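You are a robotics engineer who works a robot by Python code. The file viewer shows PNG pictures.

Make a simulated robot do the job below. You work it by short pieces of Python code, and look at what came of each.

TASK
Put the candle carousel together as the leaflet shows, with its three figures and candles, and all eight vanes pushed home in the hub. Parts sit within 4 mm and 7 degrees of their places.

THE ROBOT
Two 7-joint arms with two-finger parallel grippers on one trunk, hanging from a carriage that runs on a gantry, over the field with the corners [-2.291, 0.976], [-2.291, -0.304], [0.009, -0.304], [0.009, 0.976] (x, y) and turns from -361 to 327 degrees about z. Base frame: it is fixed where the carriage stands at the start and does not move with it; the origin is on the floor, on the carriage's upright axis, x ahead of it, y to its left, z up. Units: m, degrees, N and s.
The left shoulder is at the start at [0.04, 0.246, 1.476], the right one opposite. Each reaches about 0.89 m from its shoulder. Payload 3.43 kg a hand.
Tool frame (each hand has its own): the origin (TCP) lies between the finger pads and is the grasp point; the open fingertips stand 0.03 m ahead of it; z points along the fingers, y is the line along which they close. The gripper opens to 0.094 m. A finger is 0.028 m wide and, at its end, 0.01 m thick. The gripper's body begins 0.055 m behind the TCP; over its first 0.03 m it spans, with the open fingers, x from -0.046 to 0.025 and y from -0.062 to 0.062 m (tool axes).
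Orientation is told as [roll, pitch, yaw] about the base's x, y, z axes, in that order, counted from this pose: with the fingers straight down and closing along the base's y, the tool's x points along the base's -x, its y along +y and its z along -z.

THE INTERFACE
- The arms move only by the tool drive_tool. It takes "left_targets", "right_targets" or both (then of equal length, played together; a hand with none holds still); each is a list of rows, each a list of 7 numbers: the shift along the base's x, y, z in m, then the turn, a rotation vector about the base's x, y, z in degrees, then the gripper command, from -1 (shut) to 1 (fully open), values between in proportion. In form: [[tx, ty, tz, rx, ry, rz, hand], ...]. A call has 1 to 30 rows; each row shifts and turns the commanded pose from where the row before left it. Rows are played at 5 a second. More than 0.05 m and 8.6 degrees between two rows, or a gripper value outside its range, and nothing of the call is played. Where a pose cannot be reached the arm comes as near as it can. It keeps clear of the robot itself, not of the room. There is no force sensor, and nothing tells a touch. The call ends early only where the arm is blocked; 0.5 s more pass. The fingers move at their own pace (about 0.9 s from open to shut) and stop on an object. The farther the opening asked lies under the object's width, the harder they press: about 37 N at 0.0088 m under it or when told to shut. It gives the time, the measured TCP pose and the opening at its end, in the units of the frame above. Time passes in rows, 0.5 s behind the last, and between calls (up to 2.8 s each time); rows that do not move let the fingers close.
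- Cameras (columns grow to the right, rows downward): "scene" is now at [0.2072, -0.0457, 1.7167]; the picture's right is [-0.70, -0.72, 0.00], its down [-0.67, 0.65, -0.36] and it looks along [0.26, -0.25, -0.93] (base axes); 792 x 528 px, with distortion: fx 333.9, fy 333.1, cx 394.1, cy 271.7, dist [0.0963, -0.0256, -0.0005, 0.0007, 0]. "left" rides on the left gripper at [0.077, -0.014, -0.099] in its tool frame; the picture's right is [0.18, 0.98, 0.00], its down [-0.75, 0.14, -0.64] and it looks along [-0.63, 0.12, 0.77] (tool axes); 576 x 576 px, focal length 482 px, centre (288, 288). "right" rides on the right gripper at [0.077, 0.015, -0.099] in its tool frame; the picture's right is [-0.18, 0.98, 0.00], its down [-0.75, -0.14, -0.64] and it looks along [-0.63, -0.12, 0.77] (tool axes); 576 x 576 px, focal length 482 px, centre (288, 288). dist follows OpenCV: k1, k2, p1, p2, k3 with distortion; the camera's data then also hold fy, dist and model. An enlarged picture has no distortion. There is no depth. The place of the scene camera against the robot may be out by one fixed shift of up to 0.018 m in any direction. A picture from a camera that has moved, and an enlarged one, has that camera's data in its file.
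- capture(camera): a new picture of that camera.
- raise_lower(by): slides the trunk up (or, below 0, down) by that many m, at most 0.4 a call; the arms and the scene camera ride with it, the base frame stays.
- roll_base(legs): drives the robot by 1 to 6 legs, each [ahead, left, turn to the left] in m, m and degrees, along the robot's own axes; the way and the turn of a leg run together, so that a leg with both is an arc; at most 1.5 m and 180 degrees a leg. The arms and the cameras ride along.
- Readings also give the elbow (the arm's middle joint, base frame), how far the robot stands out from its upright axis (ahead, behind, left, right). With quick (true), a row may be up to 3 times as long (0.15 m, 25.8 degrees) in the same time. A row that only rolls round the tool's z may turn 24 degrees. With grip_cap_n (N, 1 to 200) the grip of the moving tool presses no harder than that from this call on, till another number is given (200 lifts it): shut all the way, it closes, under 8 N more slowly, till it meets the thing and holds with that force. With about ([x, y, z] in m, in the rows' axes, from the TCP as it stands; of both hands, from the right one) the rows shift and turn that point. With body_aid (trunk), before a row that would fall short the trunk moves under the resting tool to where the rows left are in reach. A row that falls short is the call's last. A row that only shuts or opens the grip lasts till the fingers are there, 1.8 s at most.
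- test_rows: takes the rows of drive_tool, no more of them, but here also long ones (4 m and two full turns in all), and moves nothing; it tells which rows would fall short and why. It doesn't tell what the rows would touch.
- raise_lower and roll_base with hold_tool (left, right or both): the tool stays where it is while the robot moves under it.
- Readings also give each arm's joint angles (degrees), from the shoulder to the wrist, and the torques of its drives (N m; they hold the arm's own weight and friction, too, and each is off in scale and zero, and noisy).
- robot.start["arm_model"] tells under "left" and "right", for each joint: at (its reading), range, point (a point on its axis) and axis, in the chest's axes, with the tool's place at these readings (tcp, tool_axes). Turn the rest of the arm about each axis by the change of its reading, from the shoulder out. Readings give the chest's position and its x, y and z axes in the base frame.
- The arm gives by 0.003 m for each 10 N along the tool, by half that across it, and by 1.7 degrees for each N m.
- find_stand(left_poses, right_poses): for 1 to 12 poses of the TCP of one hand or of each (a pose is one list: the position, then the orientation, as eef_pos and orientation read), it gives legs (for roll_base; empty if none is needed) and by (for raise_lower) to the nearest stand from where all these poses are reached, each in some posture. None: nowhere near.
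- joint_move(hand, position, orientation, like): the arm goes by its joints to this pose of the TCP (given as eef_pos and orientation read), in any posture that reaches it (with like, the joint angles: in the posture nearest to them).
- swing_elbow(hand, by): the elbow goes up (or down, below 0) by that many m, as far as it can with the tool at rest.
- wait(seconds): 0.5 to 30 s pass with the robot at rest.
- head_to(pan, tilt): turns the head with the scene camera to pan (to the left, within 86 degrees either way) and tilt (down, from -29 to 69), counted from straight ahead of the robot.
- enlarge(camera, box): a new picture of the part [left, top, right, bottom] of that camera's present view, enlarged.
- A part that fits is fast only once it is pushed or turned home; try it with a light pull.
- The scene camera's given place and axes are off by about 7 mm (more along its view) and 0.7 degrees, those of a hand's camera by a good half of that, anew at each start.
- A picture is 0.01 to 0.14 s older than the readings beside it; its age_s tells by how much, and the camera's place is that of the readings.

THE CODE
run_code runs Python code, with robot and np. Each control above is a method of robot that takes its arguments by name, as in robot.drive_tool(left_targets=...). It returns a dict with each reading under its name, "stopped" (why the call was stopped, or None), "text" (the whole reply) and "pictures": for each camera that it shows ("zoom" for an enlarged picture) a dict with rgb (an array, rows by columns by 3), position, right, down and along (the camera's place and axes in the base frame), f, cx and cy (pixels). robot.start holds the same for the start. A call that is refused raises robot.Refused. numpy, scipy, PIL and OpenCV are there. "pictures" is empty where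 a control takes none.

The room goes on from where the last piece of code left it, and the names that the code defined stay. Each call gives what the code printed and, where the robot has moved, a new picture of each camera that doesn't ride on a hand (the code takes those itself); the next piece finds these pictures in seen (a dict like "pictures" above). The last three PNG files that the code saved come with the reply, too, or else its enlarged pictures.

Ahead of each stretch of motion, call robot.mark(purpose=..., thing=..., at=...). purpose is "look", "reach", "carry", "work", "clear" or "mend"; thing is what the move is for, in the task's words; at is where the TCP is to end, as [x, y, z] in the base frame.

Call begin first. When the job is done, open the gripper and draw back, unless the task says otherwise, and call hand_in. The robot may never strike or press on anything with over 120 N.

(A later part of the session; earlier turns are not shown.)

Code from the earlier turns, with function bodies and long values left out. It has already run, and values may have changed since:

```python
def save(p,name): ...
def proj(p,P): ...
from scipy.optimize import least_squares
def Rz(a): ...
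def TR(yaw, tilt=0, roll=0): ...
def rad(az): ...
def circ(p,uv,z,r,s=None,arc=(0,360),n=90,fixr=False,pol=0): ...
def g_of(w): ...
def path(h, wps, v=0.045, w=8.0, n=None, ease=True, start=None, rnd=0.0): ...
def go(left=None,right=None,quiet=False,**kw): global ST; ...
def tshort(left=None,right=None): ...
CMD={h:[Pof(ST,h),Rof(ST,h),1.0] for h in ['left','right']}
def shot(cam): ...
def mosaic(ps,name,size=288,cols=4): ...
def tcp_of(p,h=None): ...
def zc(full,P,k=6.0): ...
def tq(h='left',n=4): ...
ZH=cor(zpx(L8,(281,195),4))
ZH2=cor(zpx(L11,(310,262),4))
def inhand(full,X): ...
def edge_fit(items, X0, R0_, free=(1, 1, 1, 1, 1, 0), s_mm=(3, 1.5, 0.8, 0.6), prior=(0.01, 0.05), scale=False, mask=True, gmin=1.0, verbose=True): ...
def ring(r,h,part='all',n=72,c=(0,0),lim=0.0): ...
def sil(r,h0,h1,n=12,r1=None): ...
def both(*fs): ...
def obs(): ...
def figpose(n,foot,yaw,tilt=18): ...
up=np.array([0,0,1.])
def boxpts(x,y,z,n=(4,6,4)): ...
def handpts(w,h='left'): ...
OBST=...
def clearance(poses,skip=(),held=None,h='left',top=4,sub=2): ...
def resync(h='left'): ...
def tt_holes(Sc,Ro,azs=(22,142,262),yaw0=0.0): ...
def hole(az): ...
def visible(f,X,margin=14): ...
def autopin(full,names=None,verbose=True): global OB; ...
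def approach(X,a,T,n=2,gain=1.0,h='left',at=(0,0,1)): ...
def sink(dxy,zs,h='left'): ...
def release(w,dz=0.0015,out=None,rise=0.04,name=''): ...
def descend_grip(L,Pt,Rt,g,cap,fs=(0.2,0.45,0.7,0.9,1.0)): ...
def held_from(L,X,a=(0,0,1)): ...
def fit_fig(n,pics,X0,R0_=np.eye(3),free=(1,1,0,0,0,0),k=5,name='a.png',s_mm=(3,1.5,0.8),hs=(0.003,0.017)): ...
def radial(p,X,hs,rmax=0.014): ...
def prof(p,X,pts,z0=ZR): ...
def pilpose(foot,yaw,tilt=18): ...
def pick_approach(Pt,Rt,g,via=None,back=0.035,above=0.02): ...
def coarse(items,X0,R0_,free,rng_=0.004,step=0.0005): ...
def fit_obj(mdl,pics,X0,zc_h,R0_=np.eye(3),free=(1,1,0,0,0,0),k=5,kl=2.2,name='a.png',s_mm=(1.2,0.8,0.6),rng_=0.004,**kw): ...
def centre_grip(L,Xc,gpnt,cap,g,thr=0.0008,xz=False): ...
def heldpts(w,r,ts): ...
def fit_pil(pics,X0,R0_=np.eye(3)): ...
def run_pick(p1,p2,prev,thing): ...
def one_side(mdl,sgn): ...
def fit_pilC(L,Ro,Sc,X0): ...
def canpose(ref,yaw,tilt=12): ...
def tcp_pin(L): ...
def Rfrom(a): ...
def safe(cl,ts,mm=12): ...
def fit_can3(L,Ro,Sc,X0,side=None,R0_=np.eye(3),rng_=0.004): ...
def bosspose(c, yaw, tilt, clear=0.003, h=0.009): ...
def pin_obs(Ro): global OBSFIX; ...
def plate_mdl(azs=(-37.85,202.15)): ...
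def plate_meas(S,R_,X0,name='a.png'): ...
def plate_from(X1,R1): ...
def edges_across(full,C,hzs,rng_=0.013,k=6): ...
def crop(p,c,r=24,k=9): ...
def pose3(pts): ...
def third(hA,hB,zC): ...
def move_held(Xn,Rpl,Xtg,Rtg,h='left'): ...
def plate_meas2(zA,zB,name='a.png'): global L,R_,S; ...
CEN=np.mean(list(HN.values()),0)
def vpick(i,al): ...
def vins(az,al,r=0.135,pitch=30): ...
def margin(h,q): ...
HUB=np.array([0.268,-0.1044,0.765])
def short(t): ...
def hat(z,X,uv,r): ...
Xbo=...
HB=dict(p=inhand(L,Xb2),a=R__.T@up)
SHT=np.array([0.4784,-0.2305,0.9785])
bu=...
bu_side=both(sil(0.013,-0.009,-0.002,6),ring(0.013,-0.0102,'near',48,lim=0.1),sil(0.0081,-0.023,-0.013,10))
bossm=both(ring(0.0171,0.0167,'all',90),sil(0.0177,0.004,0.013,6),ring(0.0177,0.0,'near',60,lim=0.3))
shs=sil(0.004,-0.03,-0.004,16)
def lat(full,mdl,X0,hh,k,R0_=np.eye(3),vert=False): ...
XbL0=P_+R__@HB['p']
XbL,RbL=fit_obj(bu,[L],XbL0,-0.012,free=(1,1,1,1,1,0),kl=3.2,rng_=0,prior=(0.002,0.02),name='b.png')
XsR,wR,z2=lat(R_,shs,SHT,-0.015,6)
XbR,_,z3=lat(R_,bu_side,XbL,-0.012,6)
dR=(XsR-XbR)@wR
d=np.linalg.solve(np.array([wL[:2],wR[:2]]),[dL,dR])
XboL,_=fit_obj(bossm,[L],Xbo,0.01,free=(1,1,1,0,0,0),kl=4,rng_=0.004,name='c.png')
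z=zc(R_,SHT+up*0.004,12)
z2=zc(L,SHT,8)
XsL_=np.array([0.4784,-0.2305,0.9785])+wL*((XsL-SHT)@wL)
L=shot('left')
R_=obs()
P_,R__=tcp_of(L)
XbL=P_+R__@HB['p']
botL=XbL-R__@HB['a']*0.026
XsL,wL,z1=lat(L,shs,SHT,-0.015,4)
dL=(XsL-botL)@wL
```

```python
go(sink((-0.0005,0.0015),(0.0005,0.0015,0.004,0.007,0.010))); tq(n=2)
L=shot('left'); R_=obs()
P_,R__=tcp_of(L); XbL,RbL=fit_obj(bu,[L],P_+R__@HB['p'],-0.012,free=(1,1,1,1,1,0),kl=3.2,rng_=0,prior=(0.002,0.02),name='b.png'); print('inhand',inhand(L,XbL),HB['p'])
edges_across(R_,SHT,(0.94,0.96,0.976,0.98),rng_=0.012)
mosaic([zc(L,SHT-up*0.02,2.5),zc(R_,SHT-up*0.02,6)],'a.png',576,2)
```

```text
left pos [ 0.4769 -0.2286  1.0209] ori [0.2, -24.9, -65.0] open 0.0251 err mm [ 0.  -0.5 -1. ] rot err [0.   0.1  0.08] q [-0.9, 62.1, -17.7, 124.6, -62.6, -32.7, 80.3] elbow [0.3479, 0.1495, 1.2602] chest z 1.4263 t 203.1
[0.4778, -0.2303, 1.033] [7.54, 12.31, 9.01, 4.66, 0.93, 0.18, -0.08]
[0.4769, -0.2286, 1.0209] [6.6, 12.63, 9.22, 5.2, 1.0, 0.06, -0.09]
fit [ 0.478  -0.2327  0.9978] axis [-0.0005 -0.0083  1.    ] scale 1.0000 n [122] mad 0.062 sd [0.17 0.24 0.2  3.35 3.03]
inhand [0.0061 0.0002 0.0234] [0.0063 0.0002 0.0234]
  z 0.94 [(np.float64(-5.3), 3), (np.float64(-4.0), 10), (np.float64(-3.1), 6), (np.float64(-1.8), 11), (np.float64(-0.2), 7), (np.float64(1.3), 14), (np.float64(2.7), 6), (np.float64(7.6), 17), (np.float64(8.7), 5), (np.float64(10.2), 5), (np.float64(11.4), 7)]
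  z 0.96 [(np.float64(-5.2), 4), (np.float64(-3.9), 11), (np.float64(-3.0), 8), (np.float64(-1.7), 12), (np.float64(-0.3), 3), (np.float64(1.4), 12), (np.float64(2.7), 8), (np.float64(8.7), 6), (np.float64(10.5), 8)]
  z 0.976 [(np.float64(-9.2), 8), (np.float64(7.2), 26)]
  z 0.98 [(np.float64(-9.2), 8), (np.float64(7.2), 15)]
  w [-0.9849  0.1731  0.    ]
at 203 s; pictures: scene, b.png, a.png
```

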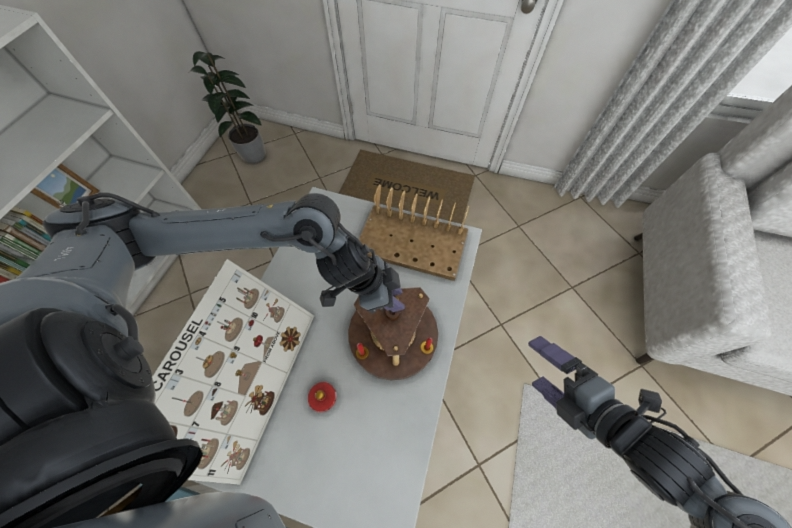

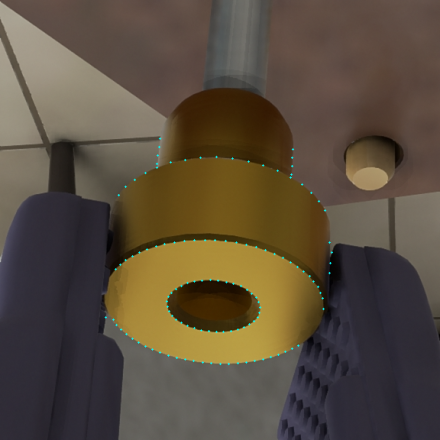

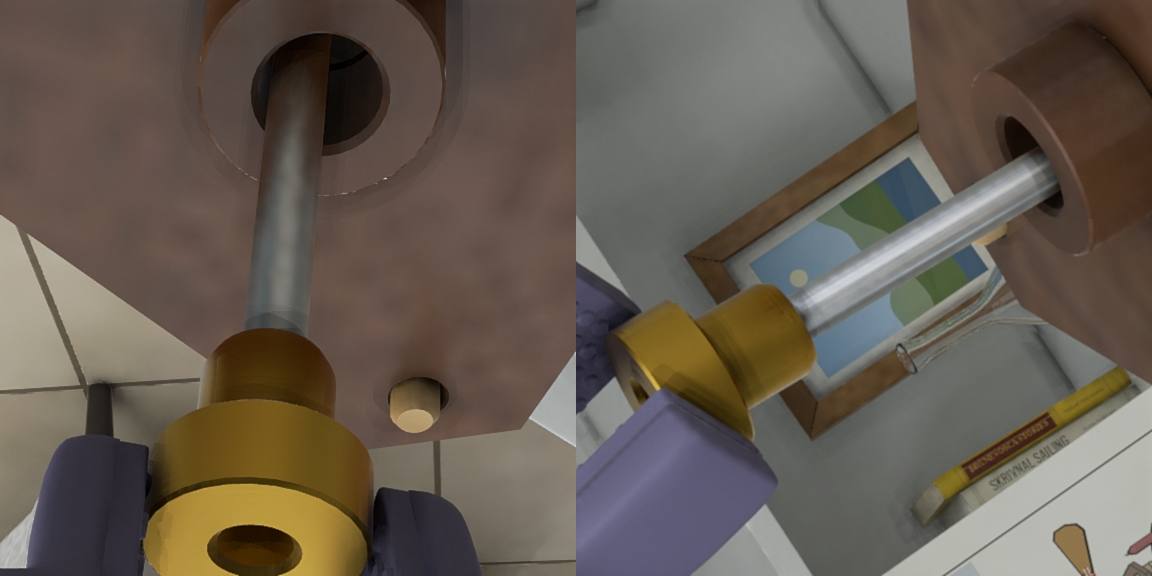

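```python
def offs(bushpt_L):
    z=zc(L,Xbo+up*0.02,4); c=circ(z,proj(z,Xbo+up*0.0167)[0],0.9237,0.0173,s=0.004); c=circ(z,c['uv'],0.9237,0.0173,s=0.001)
    v=Xbo-z['position']; w=np.array([-v[1],v[0],0]); w/=np.linalg.norm(w); return c,w,z
c,wL,z=offs(None); P_,R__=tcp_of(L); botL=P_+R__@(HB['p']-HB['a']*0.026); print(c,botL,(c['X']-botL)*1000,(c['X']-botL)@wL*1000)
edges_across(R_,SHT,(0.916,),rng_=0.024)
z2=zc(R_,Xbo+up*0.01,8); Xq,_=edge_fit([(z2,bossm)],Xbo,np.eye(3),free=(1,0,1,0,0,0),s_mm=(1.5,1,0.6)); print((Xq-SHT)@[-0.985,0.173,0]*1000)
mosaic([z,z2],'a.png',440,2)
```

```text
{'uv': array([281.2936, 154.0272]), 'X': array([ 0.481 , -0.2299,  0.9237]), 'r': np.float64(0.016499182728989165), 'mad': np.float64(0.09794066003473122)} [ 0.4779 -0.2325  0.9717] [  3.1133   2.5916 -48.0029] 4.042073932856133
  z 0.916 [(np.float64(-19.9), 7), (np.float64(13.1), 4)]
  w [-0.9849  0.1731  0.    ]
fit [ 0.4823 -0.2285  0.9064] axis [0. 0. 1.] scale 1.0000 n [118] mad 0.061 sd [0.05 0.02]
-3.5252176280650365
at 203 s; pictures: a.png
```

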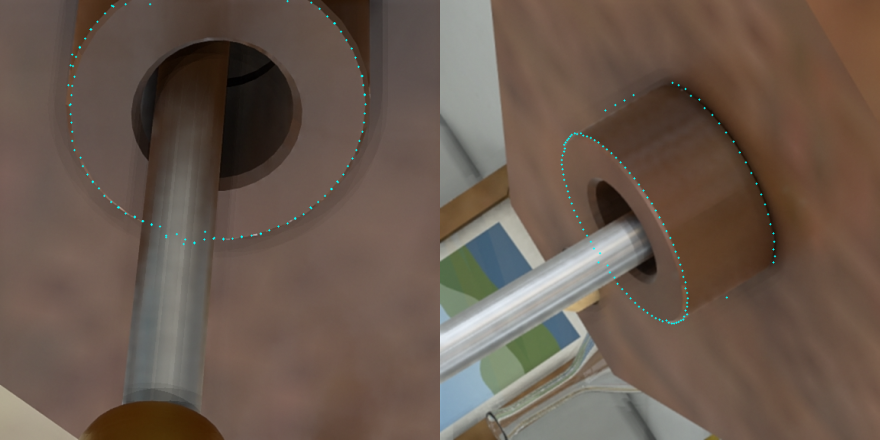

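```python
P0,Rn,g=CMD['left']; d=np.array([0.0025,0.0024,-0.0435])
go([(P0+d*[a,a,f],Rn,g) for a,f in ((0.15,0.15),(0.45,0.42),(0.75,0.7),(1,0.9),(1,1))]); tq(n=2)
L=shot('left'); R_=obs()
P_,R__=tcp_of(L); XbL,RbL=fit_obj(bu,[L],P_+R__@HB['p'],-0.012,free=(1,1,1,1,1,0),kl=3.2,rng_=0,prior=(0.002,0.02),name='b.png'); print('inhand',inhand(L,XbL),HB['p'])
XboL,_=fit_obj(bossm,[L],Xbo,0.012,free=(1,1,0,0,0,0),kl=2.6,rng_=0.004,name='c.png',scale=True); print((XboL-(XbL-RbL[:,2]*0.026))*1000)
edges_across(R_,SHT,(0.916,0.934,0.938),rng_=0.024)
mosaic([zc(L,Xbo+up*0.025,2.5),zc(R_,Xbo+up*0.025,8)],'a.png',576,2)
```

```text
left pos [ 0.4782 -0.2254  0.978 ] ori [0.2, -24.9, -65.0] open 0.0251 err mm [-1.2  0.3 -0.4] rot err [0.   0.1  0.08] q [-4.4, 59.2, -19.8, 118.9, -54.4, -34.0, 70.3] elbow [0.3299, 0.1505, 1.2403] chest z 1.4263 t 204.6
[0.4769, -0.2286, 1.0209] [6.6, 12.63, 9.22, 5.2, 1.0, 0.06, -0.09]
[0.4782, -0.2254, 0.978] [6.9, 12.08, 8.62, 5.27, 0.88, 0.31, -0.14]
fit [ 0.4801 -0.2296  0.9534] axis [-0.0014 -0.0101  0.9999] scale 1.0000 n [116] mad 0.069 sd [0.17 0.24 0.2  3.7  3.22]
inhand [0.0061 0.0002 0.0236] [0.0063 0.0002 0.0234]
fit [ 0.4809 -0.2286  0.907 ] axis [0. 0. 1.] scale 0.9760 n [102] mad 0.101 sd [0.04 0.04 1.66]
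[  0.7082   0.7932 -20.3347]
  z 0.916 [(np.float64(-19.9), 8), (np.float64(-13.1), 2), (np.float64(12.9), 4)]
  z 0.934 [(np.float64(-21.6), 3), (np.float64(-10.2), 13), (np.float64(5.0), 12), (np.float64(20.1), 4), (np.float64(21.8), 5), (np.float64(23.4), 6)]
  z 0.938 [(np.float64(-21.2), 25), (np.float64(-16.8), 20), (np.float64(-10.3), 20), (np.float64(2.4), 4), (np.float64(5.2), 22), (np.float64(7.9), 9), (np.float64(10.7), 18), (np.float64(12.2), 8), (np.float64(13.8), 17), (np.float64(16.2), 5), (np.float64(18.8), 9)]
  w [-0.9849  0.1731  0.    ]
at 205 s; pictures: scene, b.png, c.png, a.png
```

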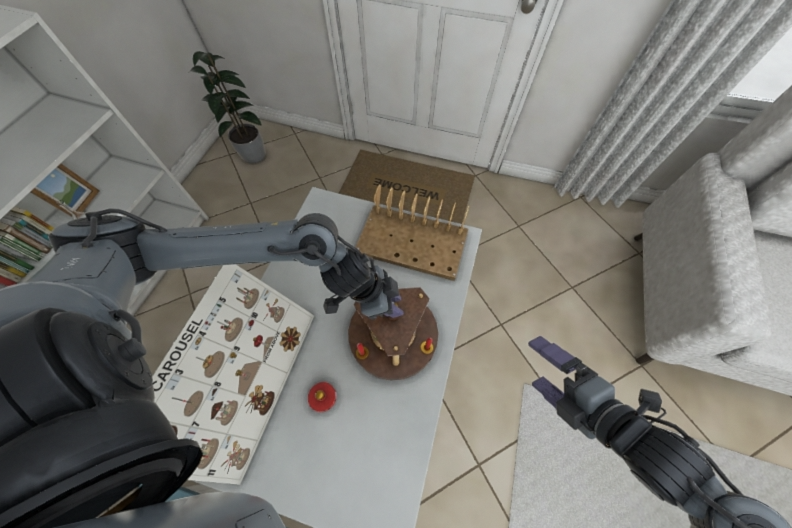

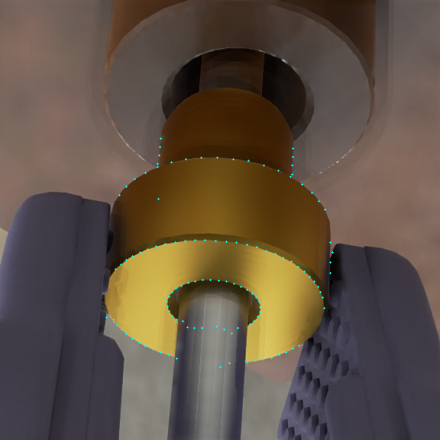

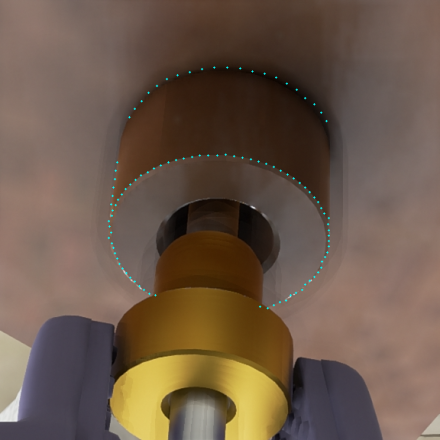

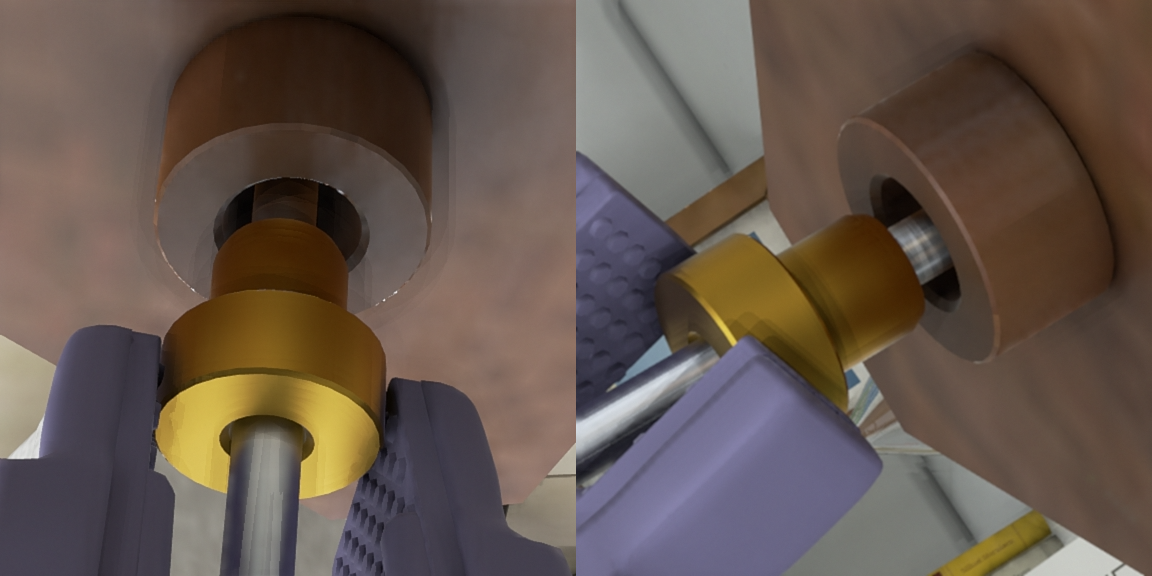

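```python
go(sink((0.0009,0.0007),(0.002,0.005,0.008,0.011))); tq(n=2)
L=shot('left'); R_=obs()
P_,R__=tcp_of(L); XbL,RbL=fit_obj(bu,[L],P_+R__@HB['p'],-0.012,free=(1,1,1,1,1,0),kl=3.2,rng_=0,prior=(0.002,0.02),name='b.png'); print('inhand',inhand(L,XbL),HB['p'])
hd=both(sil(0.013,-0.009,-0.002,6),ring(0.013,-0.0102,'near',48,lim=0.1))
z=zc(R_,Xbo+up*0.025,8); Xq,_=edge_fit([(z,hd)],[0.4818,-0.2285,0.944],np.eye(3),free=(1,0,1,0,0,0),s_mm=(2.5,1.5,1,0.6))
mosaic([zc(L,Xbo+up*0.025,2.5),z],'a.png',576,2)
```

```text
left pos [ 0.4787 -0.2262  0.9672] ori [0.1, -24.9, -65.0] open 0.0251 err mm [-1.6 -1.2 -0.2] rot err [-0.04  0.18  0.04] q [-5.1, 58.6, -20.3, 117.5, -52.5, -34.0, 68.1] elbow [0.326, 0.1467, 1.2389] chest z 1.4263 t 205.8
[0.4782, -0.2254, 0.978] [6.9, 12.08, 8.62, 5.27, 0.88, 0.31, -0.14]
[0.4787, -0.2262, 0.9672] [6.17, 13.11, 9.09, 6.12, 0.9, 0.28, -0.14]
fit [ 0.4802 -0.2273  0.9443] axis [-0.0013 -0.0145  0.9999] scale 1.0000 n [118] mad 0.098 sd [0.2  0.28 0.23 4.11 4.18]
inhand [0.0063 0.0002 0.0233] [0.0063 0.0002 0.0234]
fit [ 0.4816 -0.2285  0.9435] axis [0. 0. 1.] scale 1.0000 n [25] mad 0.049 sd [0.08 0.05]
at 206 s; pictures: scene, b.png, a.png
```

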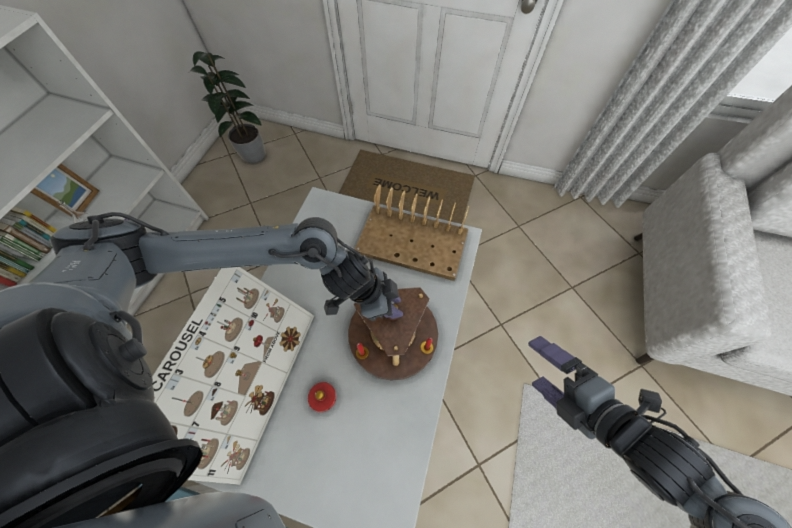

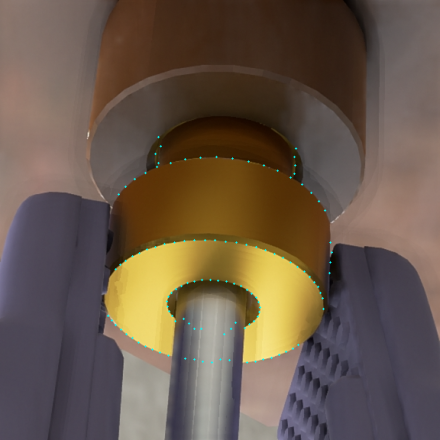

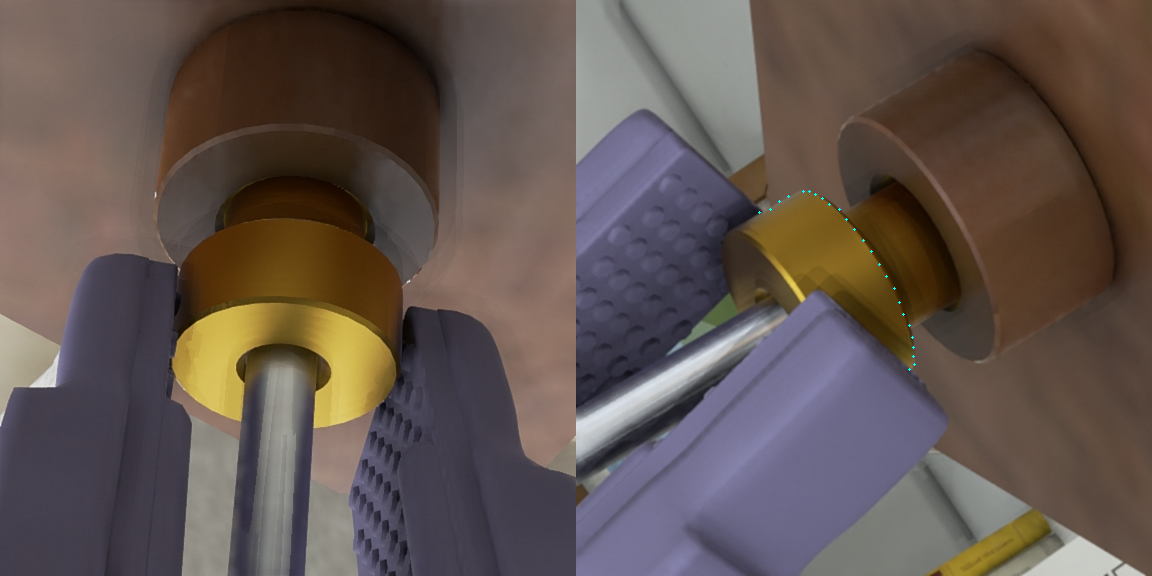

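```python
go(sink((0.0003,0.0),(0.004,0.008,0.0105,0.0118))); tq(n=2)
L=shot('left'); R_=obs()
P_,R__=tcp_of(L); XbL,RbL=fit_obj(bu,[L],P_+R__@HB['p'],-0.012,free=(1,1,1,1,1,0),kl=3.2,rng_=0,prior=(0.002,0.02),name='b.png'); print('inhand',inhand(L,XbL),HB['p'])
z=zc(R_,Xbo+up*0.02,8); Xq,_=edge_fit([(z,hd)],[0.4818,-0.2285,0.933],np.eye(3),free=(1,0,1,0,0,0),s_mm=(1.5,1,0.6))
mosaic([zc(L,Xbo+up*0.02,2.5),z],'a.png',576,2)
```

```text
left pos [ 0.4786 -0.2259  0.9578] ori [0.1, -25.0, -65.0] open 0.0251 err mm [-2.  -0.9  2.2] rot err [-0.13  0.14  0.04] q [-5.4, 57.8, -20.9, 116.1, -50.8, -34.1, 65.9] elbow [0.3229, 0.1467, 1.2358] chest z 1.4265 t 206.8
[0.4787, -0.2262, 0.9672] [6.17, 13.11, 9.09, 6.12, 0.9, 0.28, -0.14]
[0.4786, -0.2259, 0.9578] [3.75, 12.46, 6.89, 3.4, 0.38, -0.07, -0.12]
fit [ 0.4813 -0.2273  0.9345] axis [ 0.0102 -0.0053  0.9999] scale 1.0000 n [113] mad 0.093 sd [0.21 0.27 0.24 4.24 4.6 ]
inhand [0.0063 0.0001 0.0232] [0.0063 0.0002 0.0234]
fit [ 0.4826 -0.2285  0.9323] axis [0. 0. 1.] scale 1.0000 n [25] mad 0.107 sd [0.07 0.07]
at 207 s; pictures: scene, b.png, a.png
```

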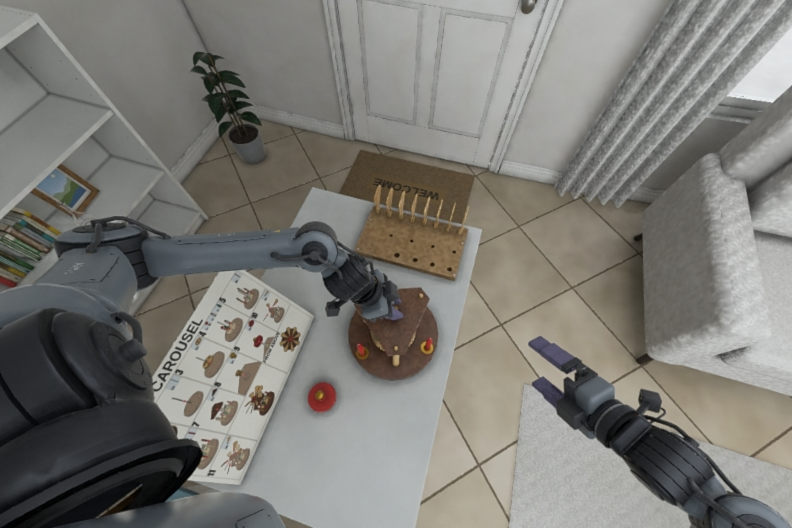

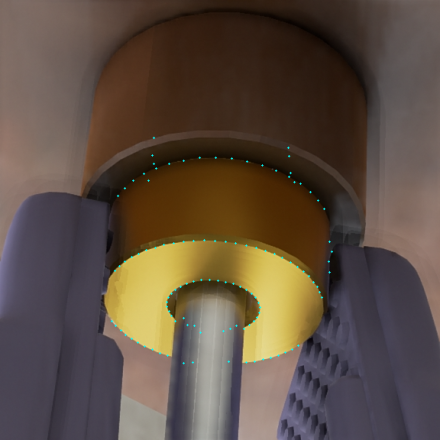

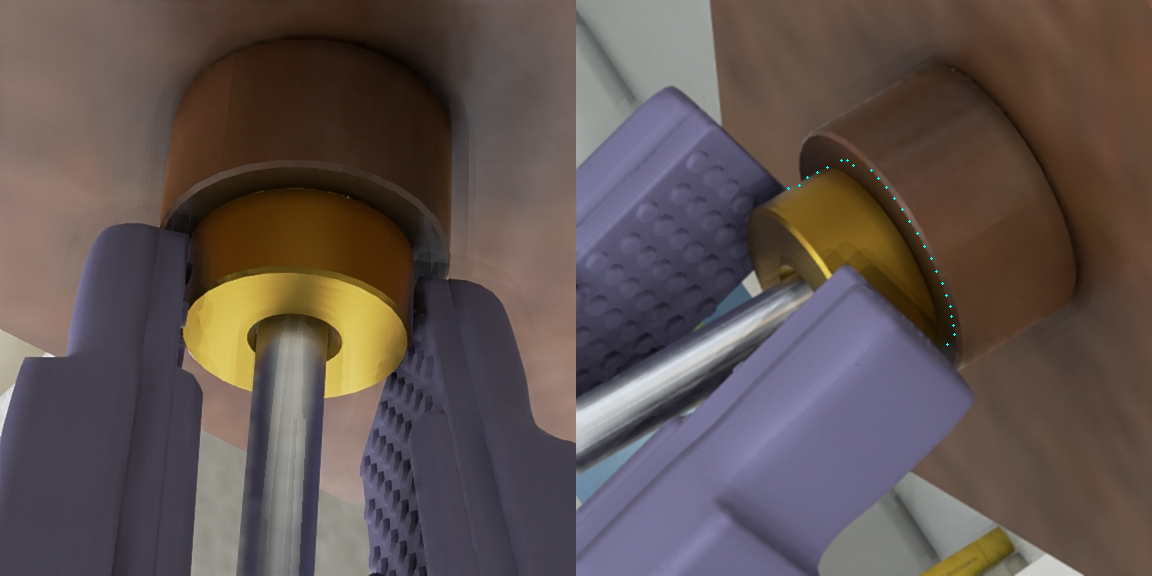

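```python
OBST['bushh']=(0.4807,-0.2285,0.013,0.934,0.92); print(OBST['hub'],OBST['knob'])
P0,R0c,_=CMD['left']; P1=P0+[-0.001,0,0.001]; gh=g_of(0.05)
p1=[(P1,R0c,-1),(P1,R0c,gh),(P1-R0c[:,2]*0.008,R0c,gh),(P1-R0c[:,2]*0.03+up*0.005+[-0.0,0,0],R0c,gh),(P1-R0c[:,2]*0.05+up*0.02+[-0.005,0.012,0],R0c,gh)]
for yaw,tilt in ((-20,38),(-30,35),(-10,40)):
    a=bosspose(HUB*[1,1,0]+up*0.76,yaw,tilt)
    p2=path('left',[(np.array([0.38,-0.14,0.99]),TR((yaw-65)/2,32),gh),(a[0]+[0.01,0,0.11],a[1],gh),(a[0]+up*0.04,a[1],gh)],start=p1[-1],v=0.04)
    b=bosspose([CEN[0],CEN[1],1.012],yaw,tilt)
    rest=[(a[0],a[1],gh),(a[0]+[0.02,-0.01,0.17],a[1],-1),(b[0]+[-0.1,0.05,0],b[1],-1),(b[0],b[1],-1),(b[0]-up*0.04,b[1],-1)]
    print(yaw,tilt,len(p2),short(tshort(p1+p2+rest))); print('   ',clearance(p1[1:]+p2+rest[:1],skip=('top_0','topboss','table','top_B0','top_C0','bushh','knob'),top=6))
mosaic([ZH,ZH2] if isinstance(ZH,dict) else list(ZH)[:2],'a.png',576,2)
```

```text
(0.268, -0.1044, 0.036, 0.76) (0.268, -0.1044, 0.011, 0.792)
-20 38 10 row 18, 19 (row 18: joint 4, 5 at its end (1 is at the shoulder); short by 0.055 m and 0.0 degrees; another posture of the arm rea
    hub 3 (finger, row 14); shaft 19 (finger, row 0); top_A0 20 (finger, row 0); top_B1 27 (finger, row 0); top_A1 37 (finger, row 0); pB 42 (finger, row 0)
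-30 35 10 row 18, 19 (row 18: joint 4 at its end (1 is at the shoulder); short by 0.068 m and 0.0 degrees; another posture of the arm reache
    hub 3 (finger, row 14); shaft 19 (finger, row 0); top_A0 20 (finger, row 0); top_B1 27 (finger, row 0); top_A1 37 (finger, row 0); pB 42 (finger, row 0)
-10 40 11 row 19 (row 19: joint 4, 5 at its end (1 is at the shoulder); short by 0.041 m and 0.0 degrees; another posture of the arm reaches
    hub 3 (finger, row 15); shaft 19 (finger, row 0); top_A0 20 (finger, row 0); top_B1 27 (finger, row 0); top_A1 37 (finger, row 0); pB 42 (finger, row 0)
at 207 s; pictures: scene, a.png
```

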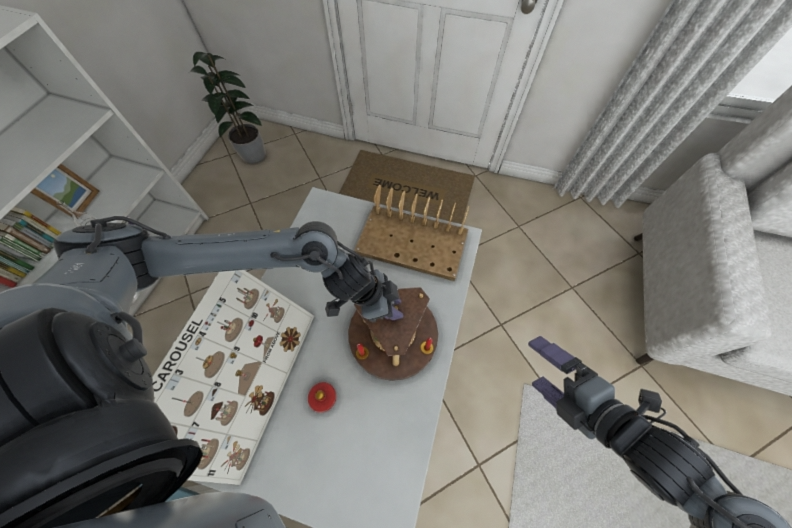

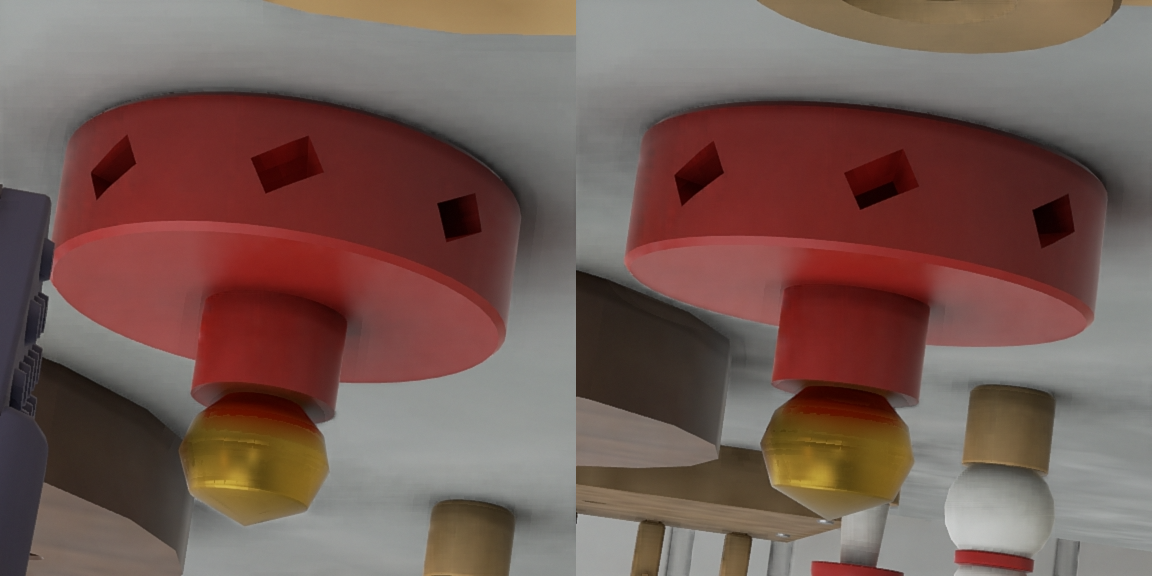

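```python
for yaw,tilt,py in ((-45,25,-45),(-45,25,-30),(-45,25,-20),(-60,25,-60),(-45,25,-65),(-45,35,-45),(-30,25,-30)):
    a=bosspose(HUB*[1,1,0]+up*0.76,yaw,tilt)
    p2=path('left',[(np.array([0.38,-0.14,0.99]),TR((yaw-65)/2,25),gh),(a[0]+[0.01,0,0.11],a[1],gh),(a[0]+up*0.04,a[1],gh)],start=p1[-1],v=0.04)
    b=bosspose([CEN[0],CEN[1],1.008],py,tilt)
    rest=[(a[0],a[1],gh),(a[0]+[0.02,-0.01,0.1],a[1],-1),(b[0]+[-0.1,0.03,-0.04],TR((yaw+py)/2,tilt),-1),(b[0]+[-0.05,0.02,0.0],b[1],-1),(b[0],b[1],-1),(b[0]-up*0.04,b[1],-1)]
    print(yaw,tilt,py,len(p1+p2),short(tshort(p1+p2+rest))); print('   ',clearance(p1[1:]+p2+rest[:1],skip=('top_0','topboss','table','top_B0','top_C0','bushh','knob'),top=6))
```

```text
-45 25 -45 15 ok
    hub 3 (finger, row 14); shaft 19 (finger, row 0); top_A0 20 (finger, row 0); top_B1 27 (finger, row 0); top_A1 37 (finger, row 0); pB 42 (finger, row 0)
-45 25 -30 15 ok
    hub 3 (finger, row 14); shaft 19 (finger, row 0); top_A0 20 (finger, row 0); top_B1 27 (finger, row 0); top_A1 37 (finger, row 0); pB 42 (finger, row 0)
-45 25 -20 15 ok
    hub 3 (finger, row 14); shaft 19 (finger, row 0); top_A0 20 (finger, row 0); top_B1 27 (finger, row 0); top_A1 37 (finger, row 0); pB 42 (finger, row 0)
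-60 25 -60 15 ok
    hub 3 (finger, row 14); shaft 19 (finger, row 0); top_A0 20 (finger, row 0); top_B1 27 (finger, row 0); leaflet 27 (cam, row 14); top_A1 37 (finger, row 0)
-45 25 -65 15 ok
    hub 3 (finger, row 14); shaft 19 (finger, row 0); top_A0 20 (finger, row 0); top_B1 27 (finger, row 0); top_A1 37 (finger, row 0); pB 42 (finger, row 0)
-45 35 -45 15 ok
    hub 3 (finger, row 14); shaft 19 (finger, row 0); top_A0 20 (finger, row 0); top_B1 27 (finger, row 0); leaflet 30 (cam, row 14); top_A1 37 (finger, row 0)
-30 25 -30 15 ok
    hub 3 (finger, row 14); shaft 19 (finger, row 0); top_A0 20 (finger, row 0); top_B1 27 (finger, row 0); top_A1 37 (finger, row 0); pB 42 (finger, row 0)
at 207 s; pictures: scene
```

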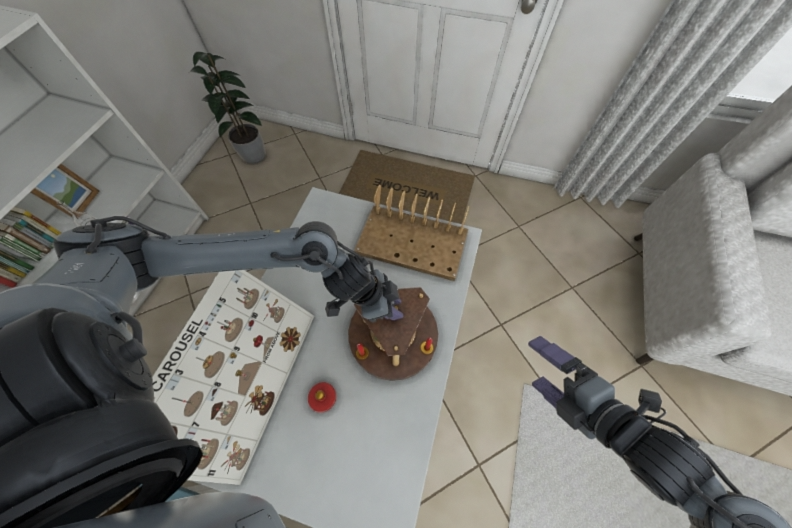

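```python
a=bosspose(HUB*[1,1,0]+up*0.76,-45,25)
p2=path('left',[(np.array([0.38,-0.14,0.985]),TR(-55,25),gh),(a[0]+[0.012,0,0.115],a[1],gh),(a[0]+up*0.042,a[1],gh)],start=p1[-1],v=0.04)
print(short(tshort(p1+p2)))
robot.mark(purpose='clear',thing='brass bush',at=[float(x) for x in p1[-1][0]]); go(p1,quiet=True)
robot.mark(purpose='reach',thing='hub',at=[float(x) for x in a[0]]); go(p2)
L=shot('left'); R_=obs(); S=shot('scene'); autopin(S); save(L,'a.png')
mosaic([zc(S,CEN+up*0.93,8),zc(R_,CEN+up*0.95,6)],'b.png',528,2); save(zc(L,HUB,2),'c.png')
```

```text
ok
left pos [ 0.2629 -0.1007  0.8381] ori [-0.2, -25.1, -44.9] open 0.0499 err mm [-1.1 -0.3  0.1] rot err [-0.2   0.06  0.02] q [-44.8, 55.7, -38.5, 116.5, 21.4, -32.0, 37.1] elbow [0.1987, 0.2107, 1.2627] chest z 1.4264 t 211.0
scene pin ['kB', 'kC', 's1', 's2', 's3', 's4'] [-0.14  0.51  0.06] [-0.039  0.005 -0.016] res 0.33
at 211 s; pictures: scene, a.png, b.png, c.png
```

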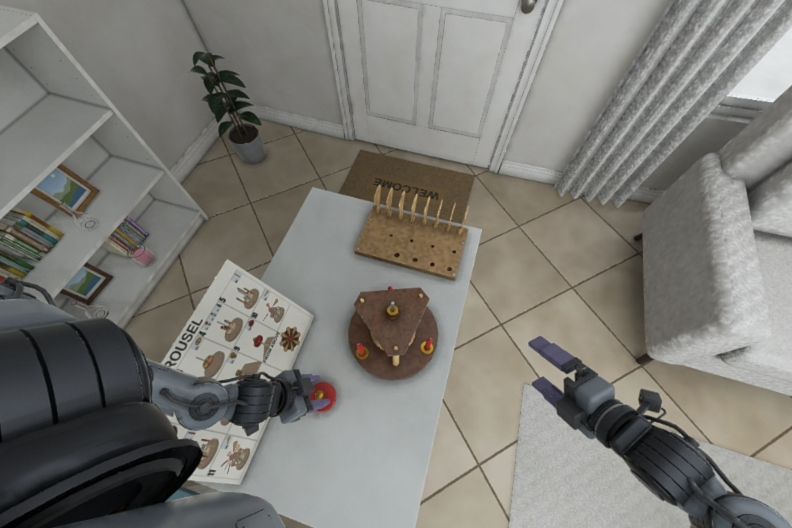

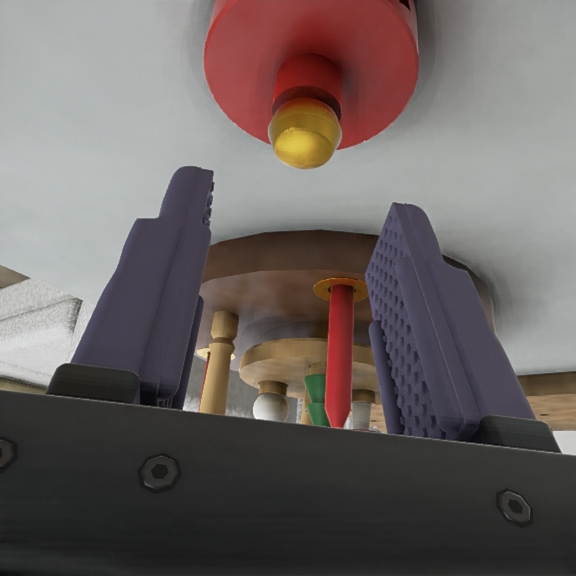

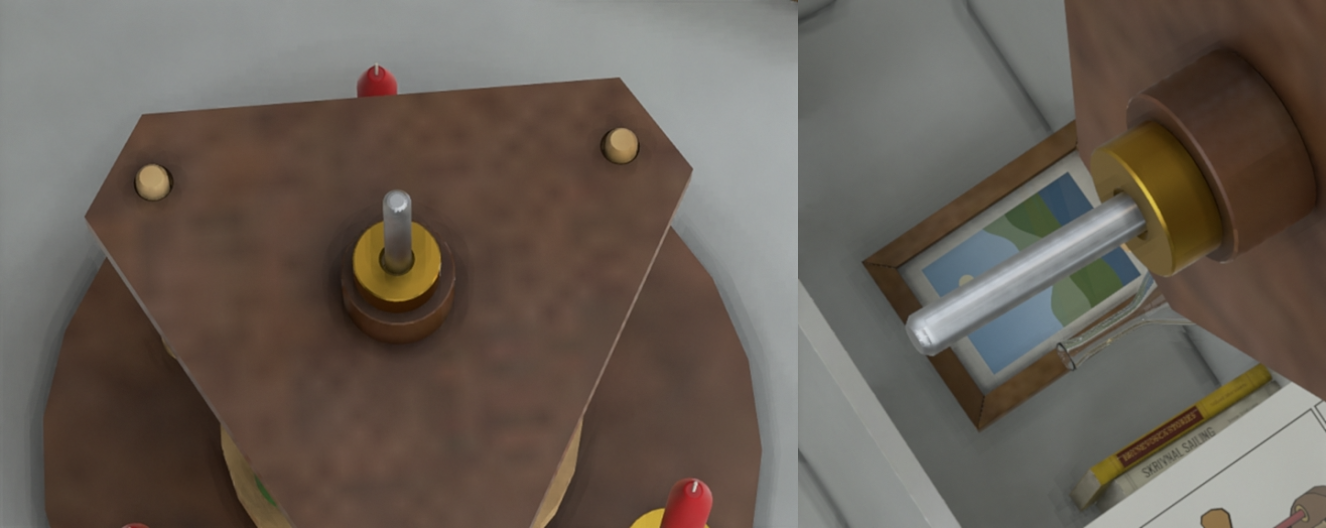

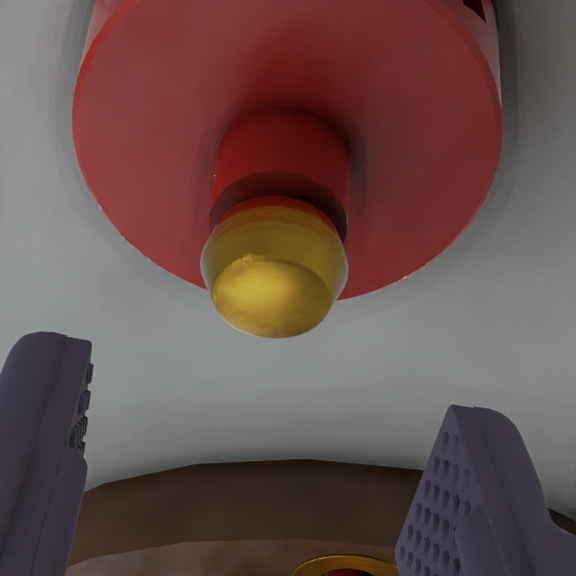

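```python
zS=zc(S,HUB,10); zR=zc(R_,HUB,8); mosaic([zS,zR],'a.png',528,2)
edges_across(R_,SHT,(0.929,0.945,0.96,0.972),rng_=0.018)
z=zc(S,CEN+up*0.95,12)
c=circ(z,proj(z,[0.4807,-0.2285,0.9335])[0],0.9335,0.0125,s=0.001); print('bush top',c)
print(ZH2.keys(),ZH2['position'],ZH2['f'])
```

```text
z 0.929 [(np.float64(-15.2), 5), (np.float64(9.1), 8), (np.float64(10.1), 9)]
  z 0.945 [(np.float64(-16.6), 25), (np.float64(-14.3), 30), (np.float64(-6.9), 18), (np.float64(-5.5), 13), (np.float64(-3.3), 17), (np.float64(-1.9), 8), (np.float64(-0.3), 24), (np.float64(1.1), 10), (np.float64(7.5), 33), (np.float64(8.7), 11), (np.float64(9.7), 19), (np.float64(10.5), 15), (np.float64(12.2), 21), (np.float64(14.1), 5)]
  z 0.96 [(np.float64(-15.5), 20), (np.float64(-13.3), 9), (np.float64(-12.2), 4), (np.float64(-5.5), 15), (np.float64(-4.7), 12), (np.float64(-3.3), 16), (np.float64(-2.1), 6), (np.float64(-0.3), 19), (np.float64(1.0), 18), (np.float64(8.4), 8), (np.float64(10.4), 13), (np.float64(13.2), 2), (np.float64(15.2), 16)]
  z 0.972 [(np.float64(-14.8), 16), (np.float64(-12.5), 7), (np.float64(-5.7), 14), (np.float64(-4.8), 15), (np.float64(-3.5), 10), (np.float64(-0.4), 22), (np.float64(1.0), 11), (np.float64(10.2), 7), (np.float64(11.1), 8), (np.float64(15.6), 12)]
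  w [-0.985   0.1724  0.    ]
bush top {'uv': array([393.3665, 292.3441]), 'X': array([ 0.4801, -0.2282,  0.9335]), 'r': np.float64(0.012828250280708688), 'mad': np.float64(0.06659430646611605)}
dict_keys(['position', 'right', 'down', 'along', 'f', 'cx', 'cy', 'age_s', 'rgb', '_shot', '_cam', '_cor', '_raw', '_ov']) [-0.0092 -0.1447  0.8124] 1927.3
at 211 s; pictures: a.png
```

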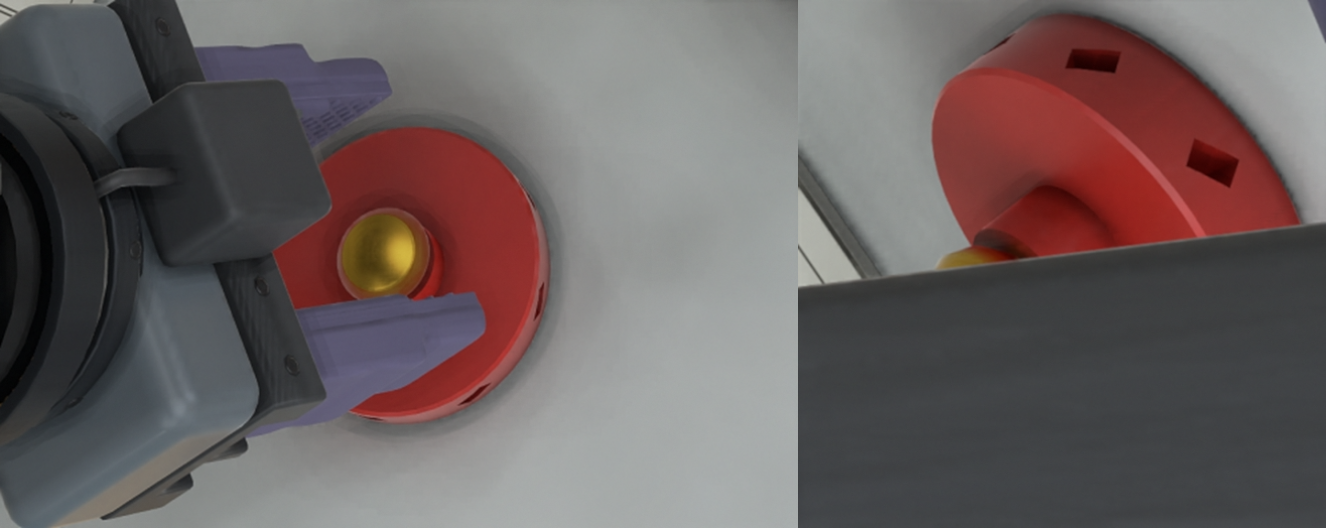

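```python
zS=zc(S,HUB,10)
c=circ(zS,proj(zS,[0.268,-0.1044,0.760])[0],0.760,0.035,s=0.0015,arc=(-110,40)); print('disc top',c)
HUBc=c['X']
def slot_corners(R,hs,a,b,ph,az):
    r=rad(az); t=rad(az+90); out=[]
    for sa,sb in ((1,1),(-1,1),(-1,-1),(1,-1)):
        s=sa*a*np.cos(ph)-sb*b*np.sin(ph); v=sa*a*np.sin(ph)+sb*b*np.cos(ph); out.append(r*np.sqrt(R*R-s*s)+t*s+up*(hs+v))
    return np.array(out)
obsZ=[(ZH2,[[(269,173),(327,149),(342,186),(283,210)],[(98,177),(140,142),(147,173),(107,205)],[(457,210),(494,194),(498,232),(465,248)]]),
      (ZH,[[(251,158),(308,136),(323,171),(267,193)],[(91,172),(129,135),(135,164),(97,199)],[(438,204),(475,194),(481,233),(446,241)]])]
def f(w):
    R,hs,a,b,ph,az=0.036,w[0],w[1],w[2],w[3],w[4]; r=[]
    for j,(p,sl) in enumerate(obsZ):
        o=np.array([0.268,-0.1044,0.738])+w[5+3*j:8+3*j]
        for S_ in sl:
            S_=np.array(S_,float); best=None
            for k in range(8):
                uv=proj(p,o+slot_corners(R,hs,a,b,ph,az+45*k))
                if (rad(az+45*k)@(p['position']-o))<0: continue
                e=np.array([uv[np.linalg.norm(uv-q,axis=1).argmin()]-q for q in S_])
                if best is None or np.abs(e).sum()<np.abs(best).sum(): best=e
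            r+=list(best.ravel())
        r+=list(w[5+3*j:8+3*j]*1000*[0.3,0.3,1])
    return np.array(r)
for az0 in (0,10,20,30,40):
    so=least_squares(f,np.r_[0.011,0.004,0.003,0.52,az0,np.zeros(6)],x_scale=[1e-3]*3+[0.1,5]+[1e-3]*6); print(round(so.cost,1),np.round(so.x[:3]*1000,2),np.round(np.degrees(so.x[3]),1),round(so.x[4],1),np.round(so.x[5:]*1000,1))
```

```text
disc top {'uv': array([398.7729, 267.4357]), 'X': array([ 0.2678, -0.1045,  0.76  ]), 'r': np.float64(0.03484274883756893), 'mad': np.float64(0.04273866764431186)}
26.7 [9.11 4.29 2.71] 29.4 6.3 [10.3  2.5  0.7  9.8  1.1 -0.7]
26.7 [9.11 4.29 2.71] 29.4 6.3 [10.3  2.5  0.7  9.8  1.1 -0.7]
26.7 [9.11 2.71 4.29] -60.6 6.3 [10.3  2.5  0.7  9.8  1.1 -0.7]
26.7 [9.11 4.29 2.71] 29.4 51.3 [10.3  2.5  0.7  9.8  1.1 -0.7]
26.7 [9.11 4.29 2.71] 29.4 51.3 [10.3  2.5  0.7  9.8  1.1 -0.7]
at 211 s; pictures: 1479_zoom.png
```

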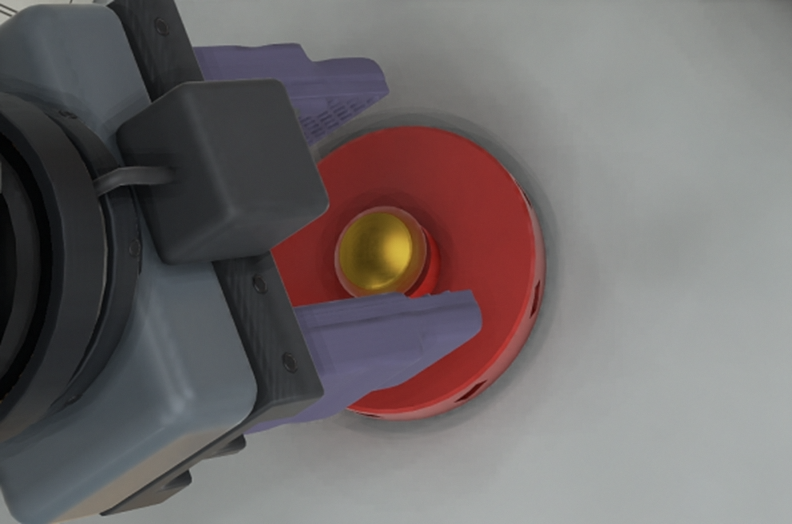

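```python
def f(w):
    R,hs,a,b,ph,az=w[11],w[0],w[1],w[2],w[3],w[4]; r=[]
    for j,(p,sl) in enumerate(obsZ):
        o=np.array([0.2678,-0.1045,0.738])+w[5+3*j:8+3*j]
        for S_ in sl:
            S_=np.array(S_,float); best=None
            for k in range(8):
                uv=proj(p,o+slot_corners(R,hs,a,b,ph,az+45*k))
                if (rad(az+45*k)@(p['position']-o))<0: continue
                e=np.array([uv[np.linalg.norm(uv-q,axis=1).argmin()]-q for q in S_])
                if best is None or np.abs(e).sum()<np.abs(best).sum(): best=e
            r+=list(best.ravel())
        r+=list(w[5+3*j:8+3*j]*1000*[1,0.5,1])
    return np.array(r)
so=least_squares(f,np.r_[0.011,0.004,0.003,0.52,6,np.zeros(6),0.035],x_scale=[1e-3]*3+[0.1,5]+[1e-3]*7); print(round(so.cost,1),np.round(so.x[:3]*1000,2),np.round(np.degrees(so.x[3]),1),round(so.x[4],1),np.round(so.x[5:]*1000,1))
o=np.array([0.2678,-0.1045,0.738])+so.x[5:8]; Rr=so.x[11]
for nm,uv,r in (('bottom',(303,103),Rr),('top outer',(288,238),Rr),('top inner',(287,247),Rr-0.001),('slot c',(305,179),Rr),('knob base',(281,285),0.0112),('knob top',(271,381),0.0112),('ball tip',(254,520),0.0)):
    print(nm,round((hat(ZH2,o,uv,r)-o[2])*1000,1))
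prof(ZH2,o,[('knob L',(202,335)),('knob R',(349,355)),('ball L',(185,445)),('ball R',(338,460)),('disc L',(57,200)),('disc R',(527,260))],z0=o[2])
```

```text
16.8 [12.05  4.14  2.61] 29.4 6.3 [ 0.2  1.   0.  -0.3  0.4 -0.  34.7]
bottom 1.9
top outer 20.1
top inner 21.1
slot c 12.0
knob base 21.8
knob top 35.6
ball tip 54.6
   knob L h 28.5 r 10.9
   knob R h 28.8 r 10.9
   ball L h 45.0 r 11.3
   ball R h 44.4 r 11.2
   disc L h 11.9 r 34.7
   disc R h 12.4 r 35.1
at 211 s; pictures: none, as the robot has not moved
```

```python
hubtop=both(ring(0.0348,-0.0006,'far',90,lim=0.15),ring(0.011,0.0,'near',36,lim=0.3),sil(0.011,0.003,0.010,5))
Xh,_=fit_obj(hubtop,[L],[0.2678,-0.1045,0.7595],0.0,free=(1,1,0,0,0,0),kl=2,rng_=0.004,scale=True,name='b.png')
a=bosspose(Xh,-45,25,clear=0.003); print(a[0],tcp_of(L)[0])
descend_grip(L,a[0],a[1],gh,25)
L=shot('left'); save(L,'c.png'); tq(n=2)
```

```text
fit [ 0.2658 -0.1042  0.7595] axis [0. 0. 1.] scale 0.9924 n [71] mad 0.071 sd [0.05 0.05 1.32]
[ 0.2618 -0.1003  0.7955] [ 0.2619 -0.0997  0.8387]
left pos [ 0.2624 -0.1016  0.7937] ori [-0.1, -25.1, -45.4] open 0.0211 err mm [-1.5 -0.6 -1.2] rot err [-0.12 -0.03 -0.33] q [-40.6, 50.2, -39.9, 107.6, 18.8, -27.9, 36.1] elbow [0.1835, 0.1939, 1.2348] chest z 1.4264 t 214.3
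left TCP [ 0.2611 -0.1015  0.7953] err mm [-2.86 -0.5   0.42] deg [-0.07 -0.16 -0.24]
[0.2629, -0.1007, 0.8381] [-5.08, 8.76, 2.32, 6.88, 0.42, 0.32, -0.03]
[0.2624, -0.1016, 0.7937] [-4.74, 7.9, 2.1, 6.19, 0.65, 0.42, -0.12]
at 214 s; pictures: scene, b.png, c.png
```

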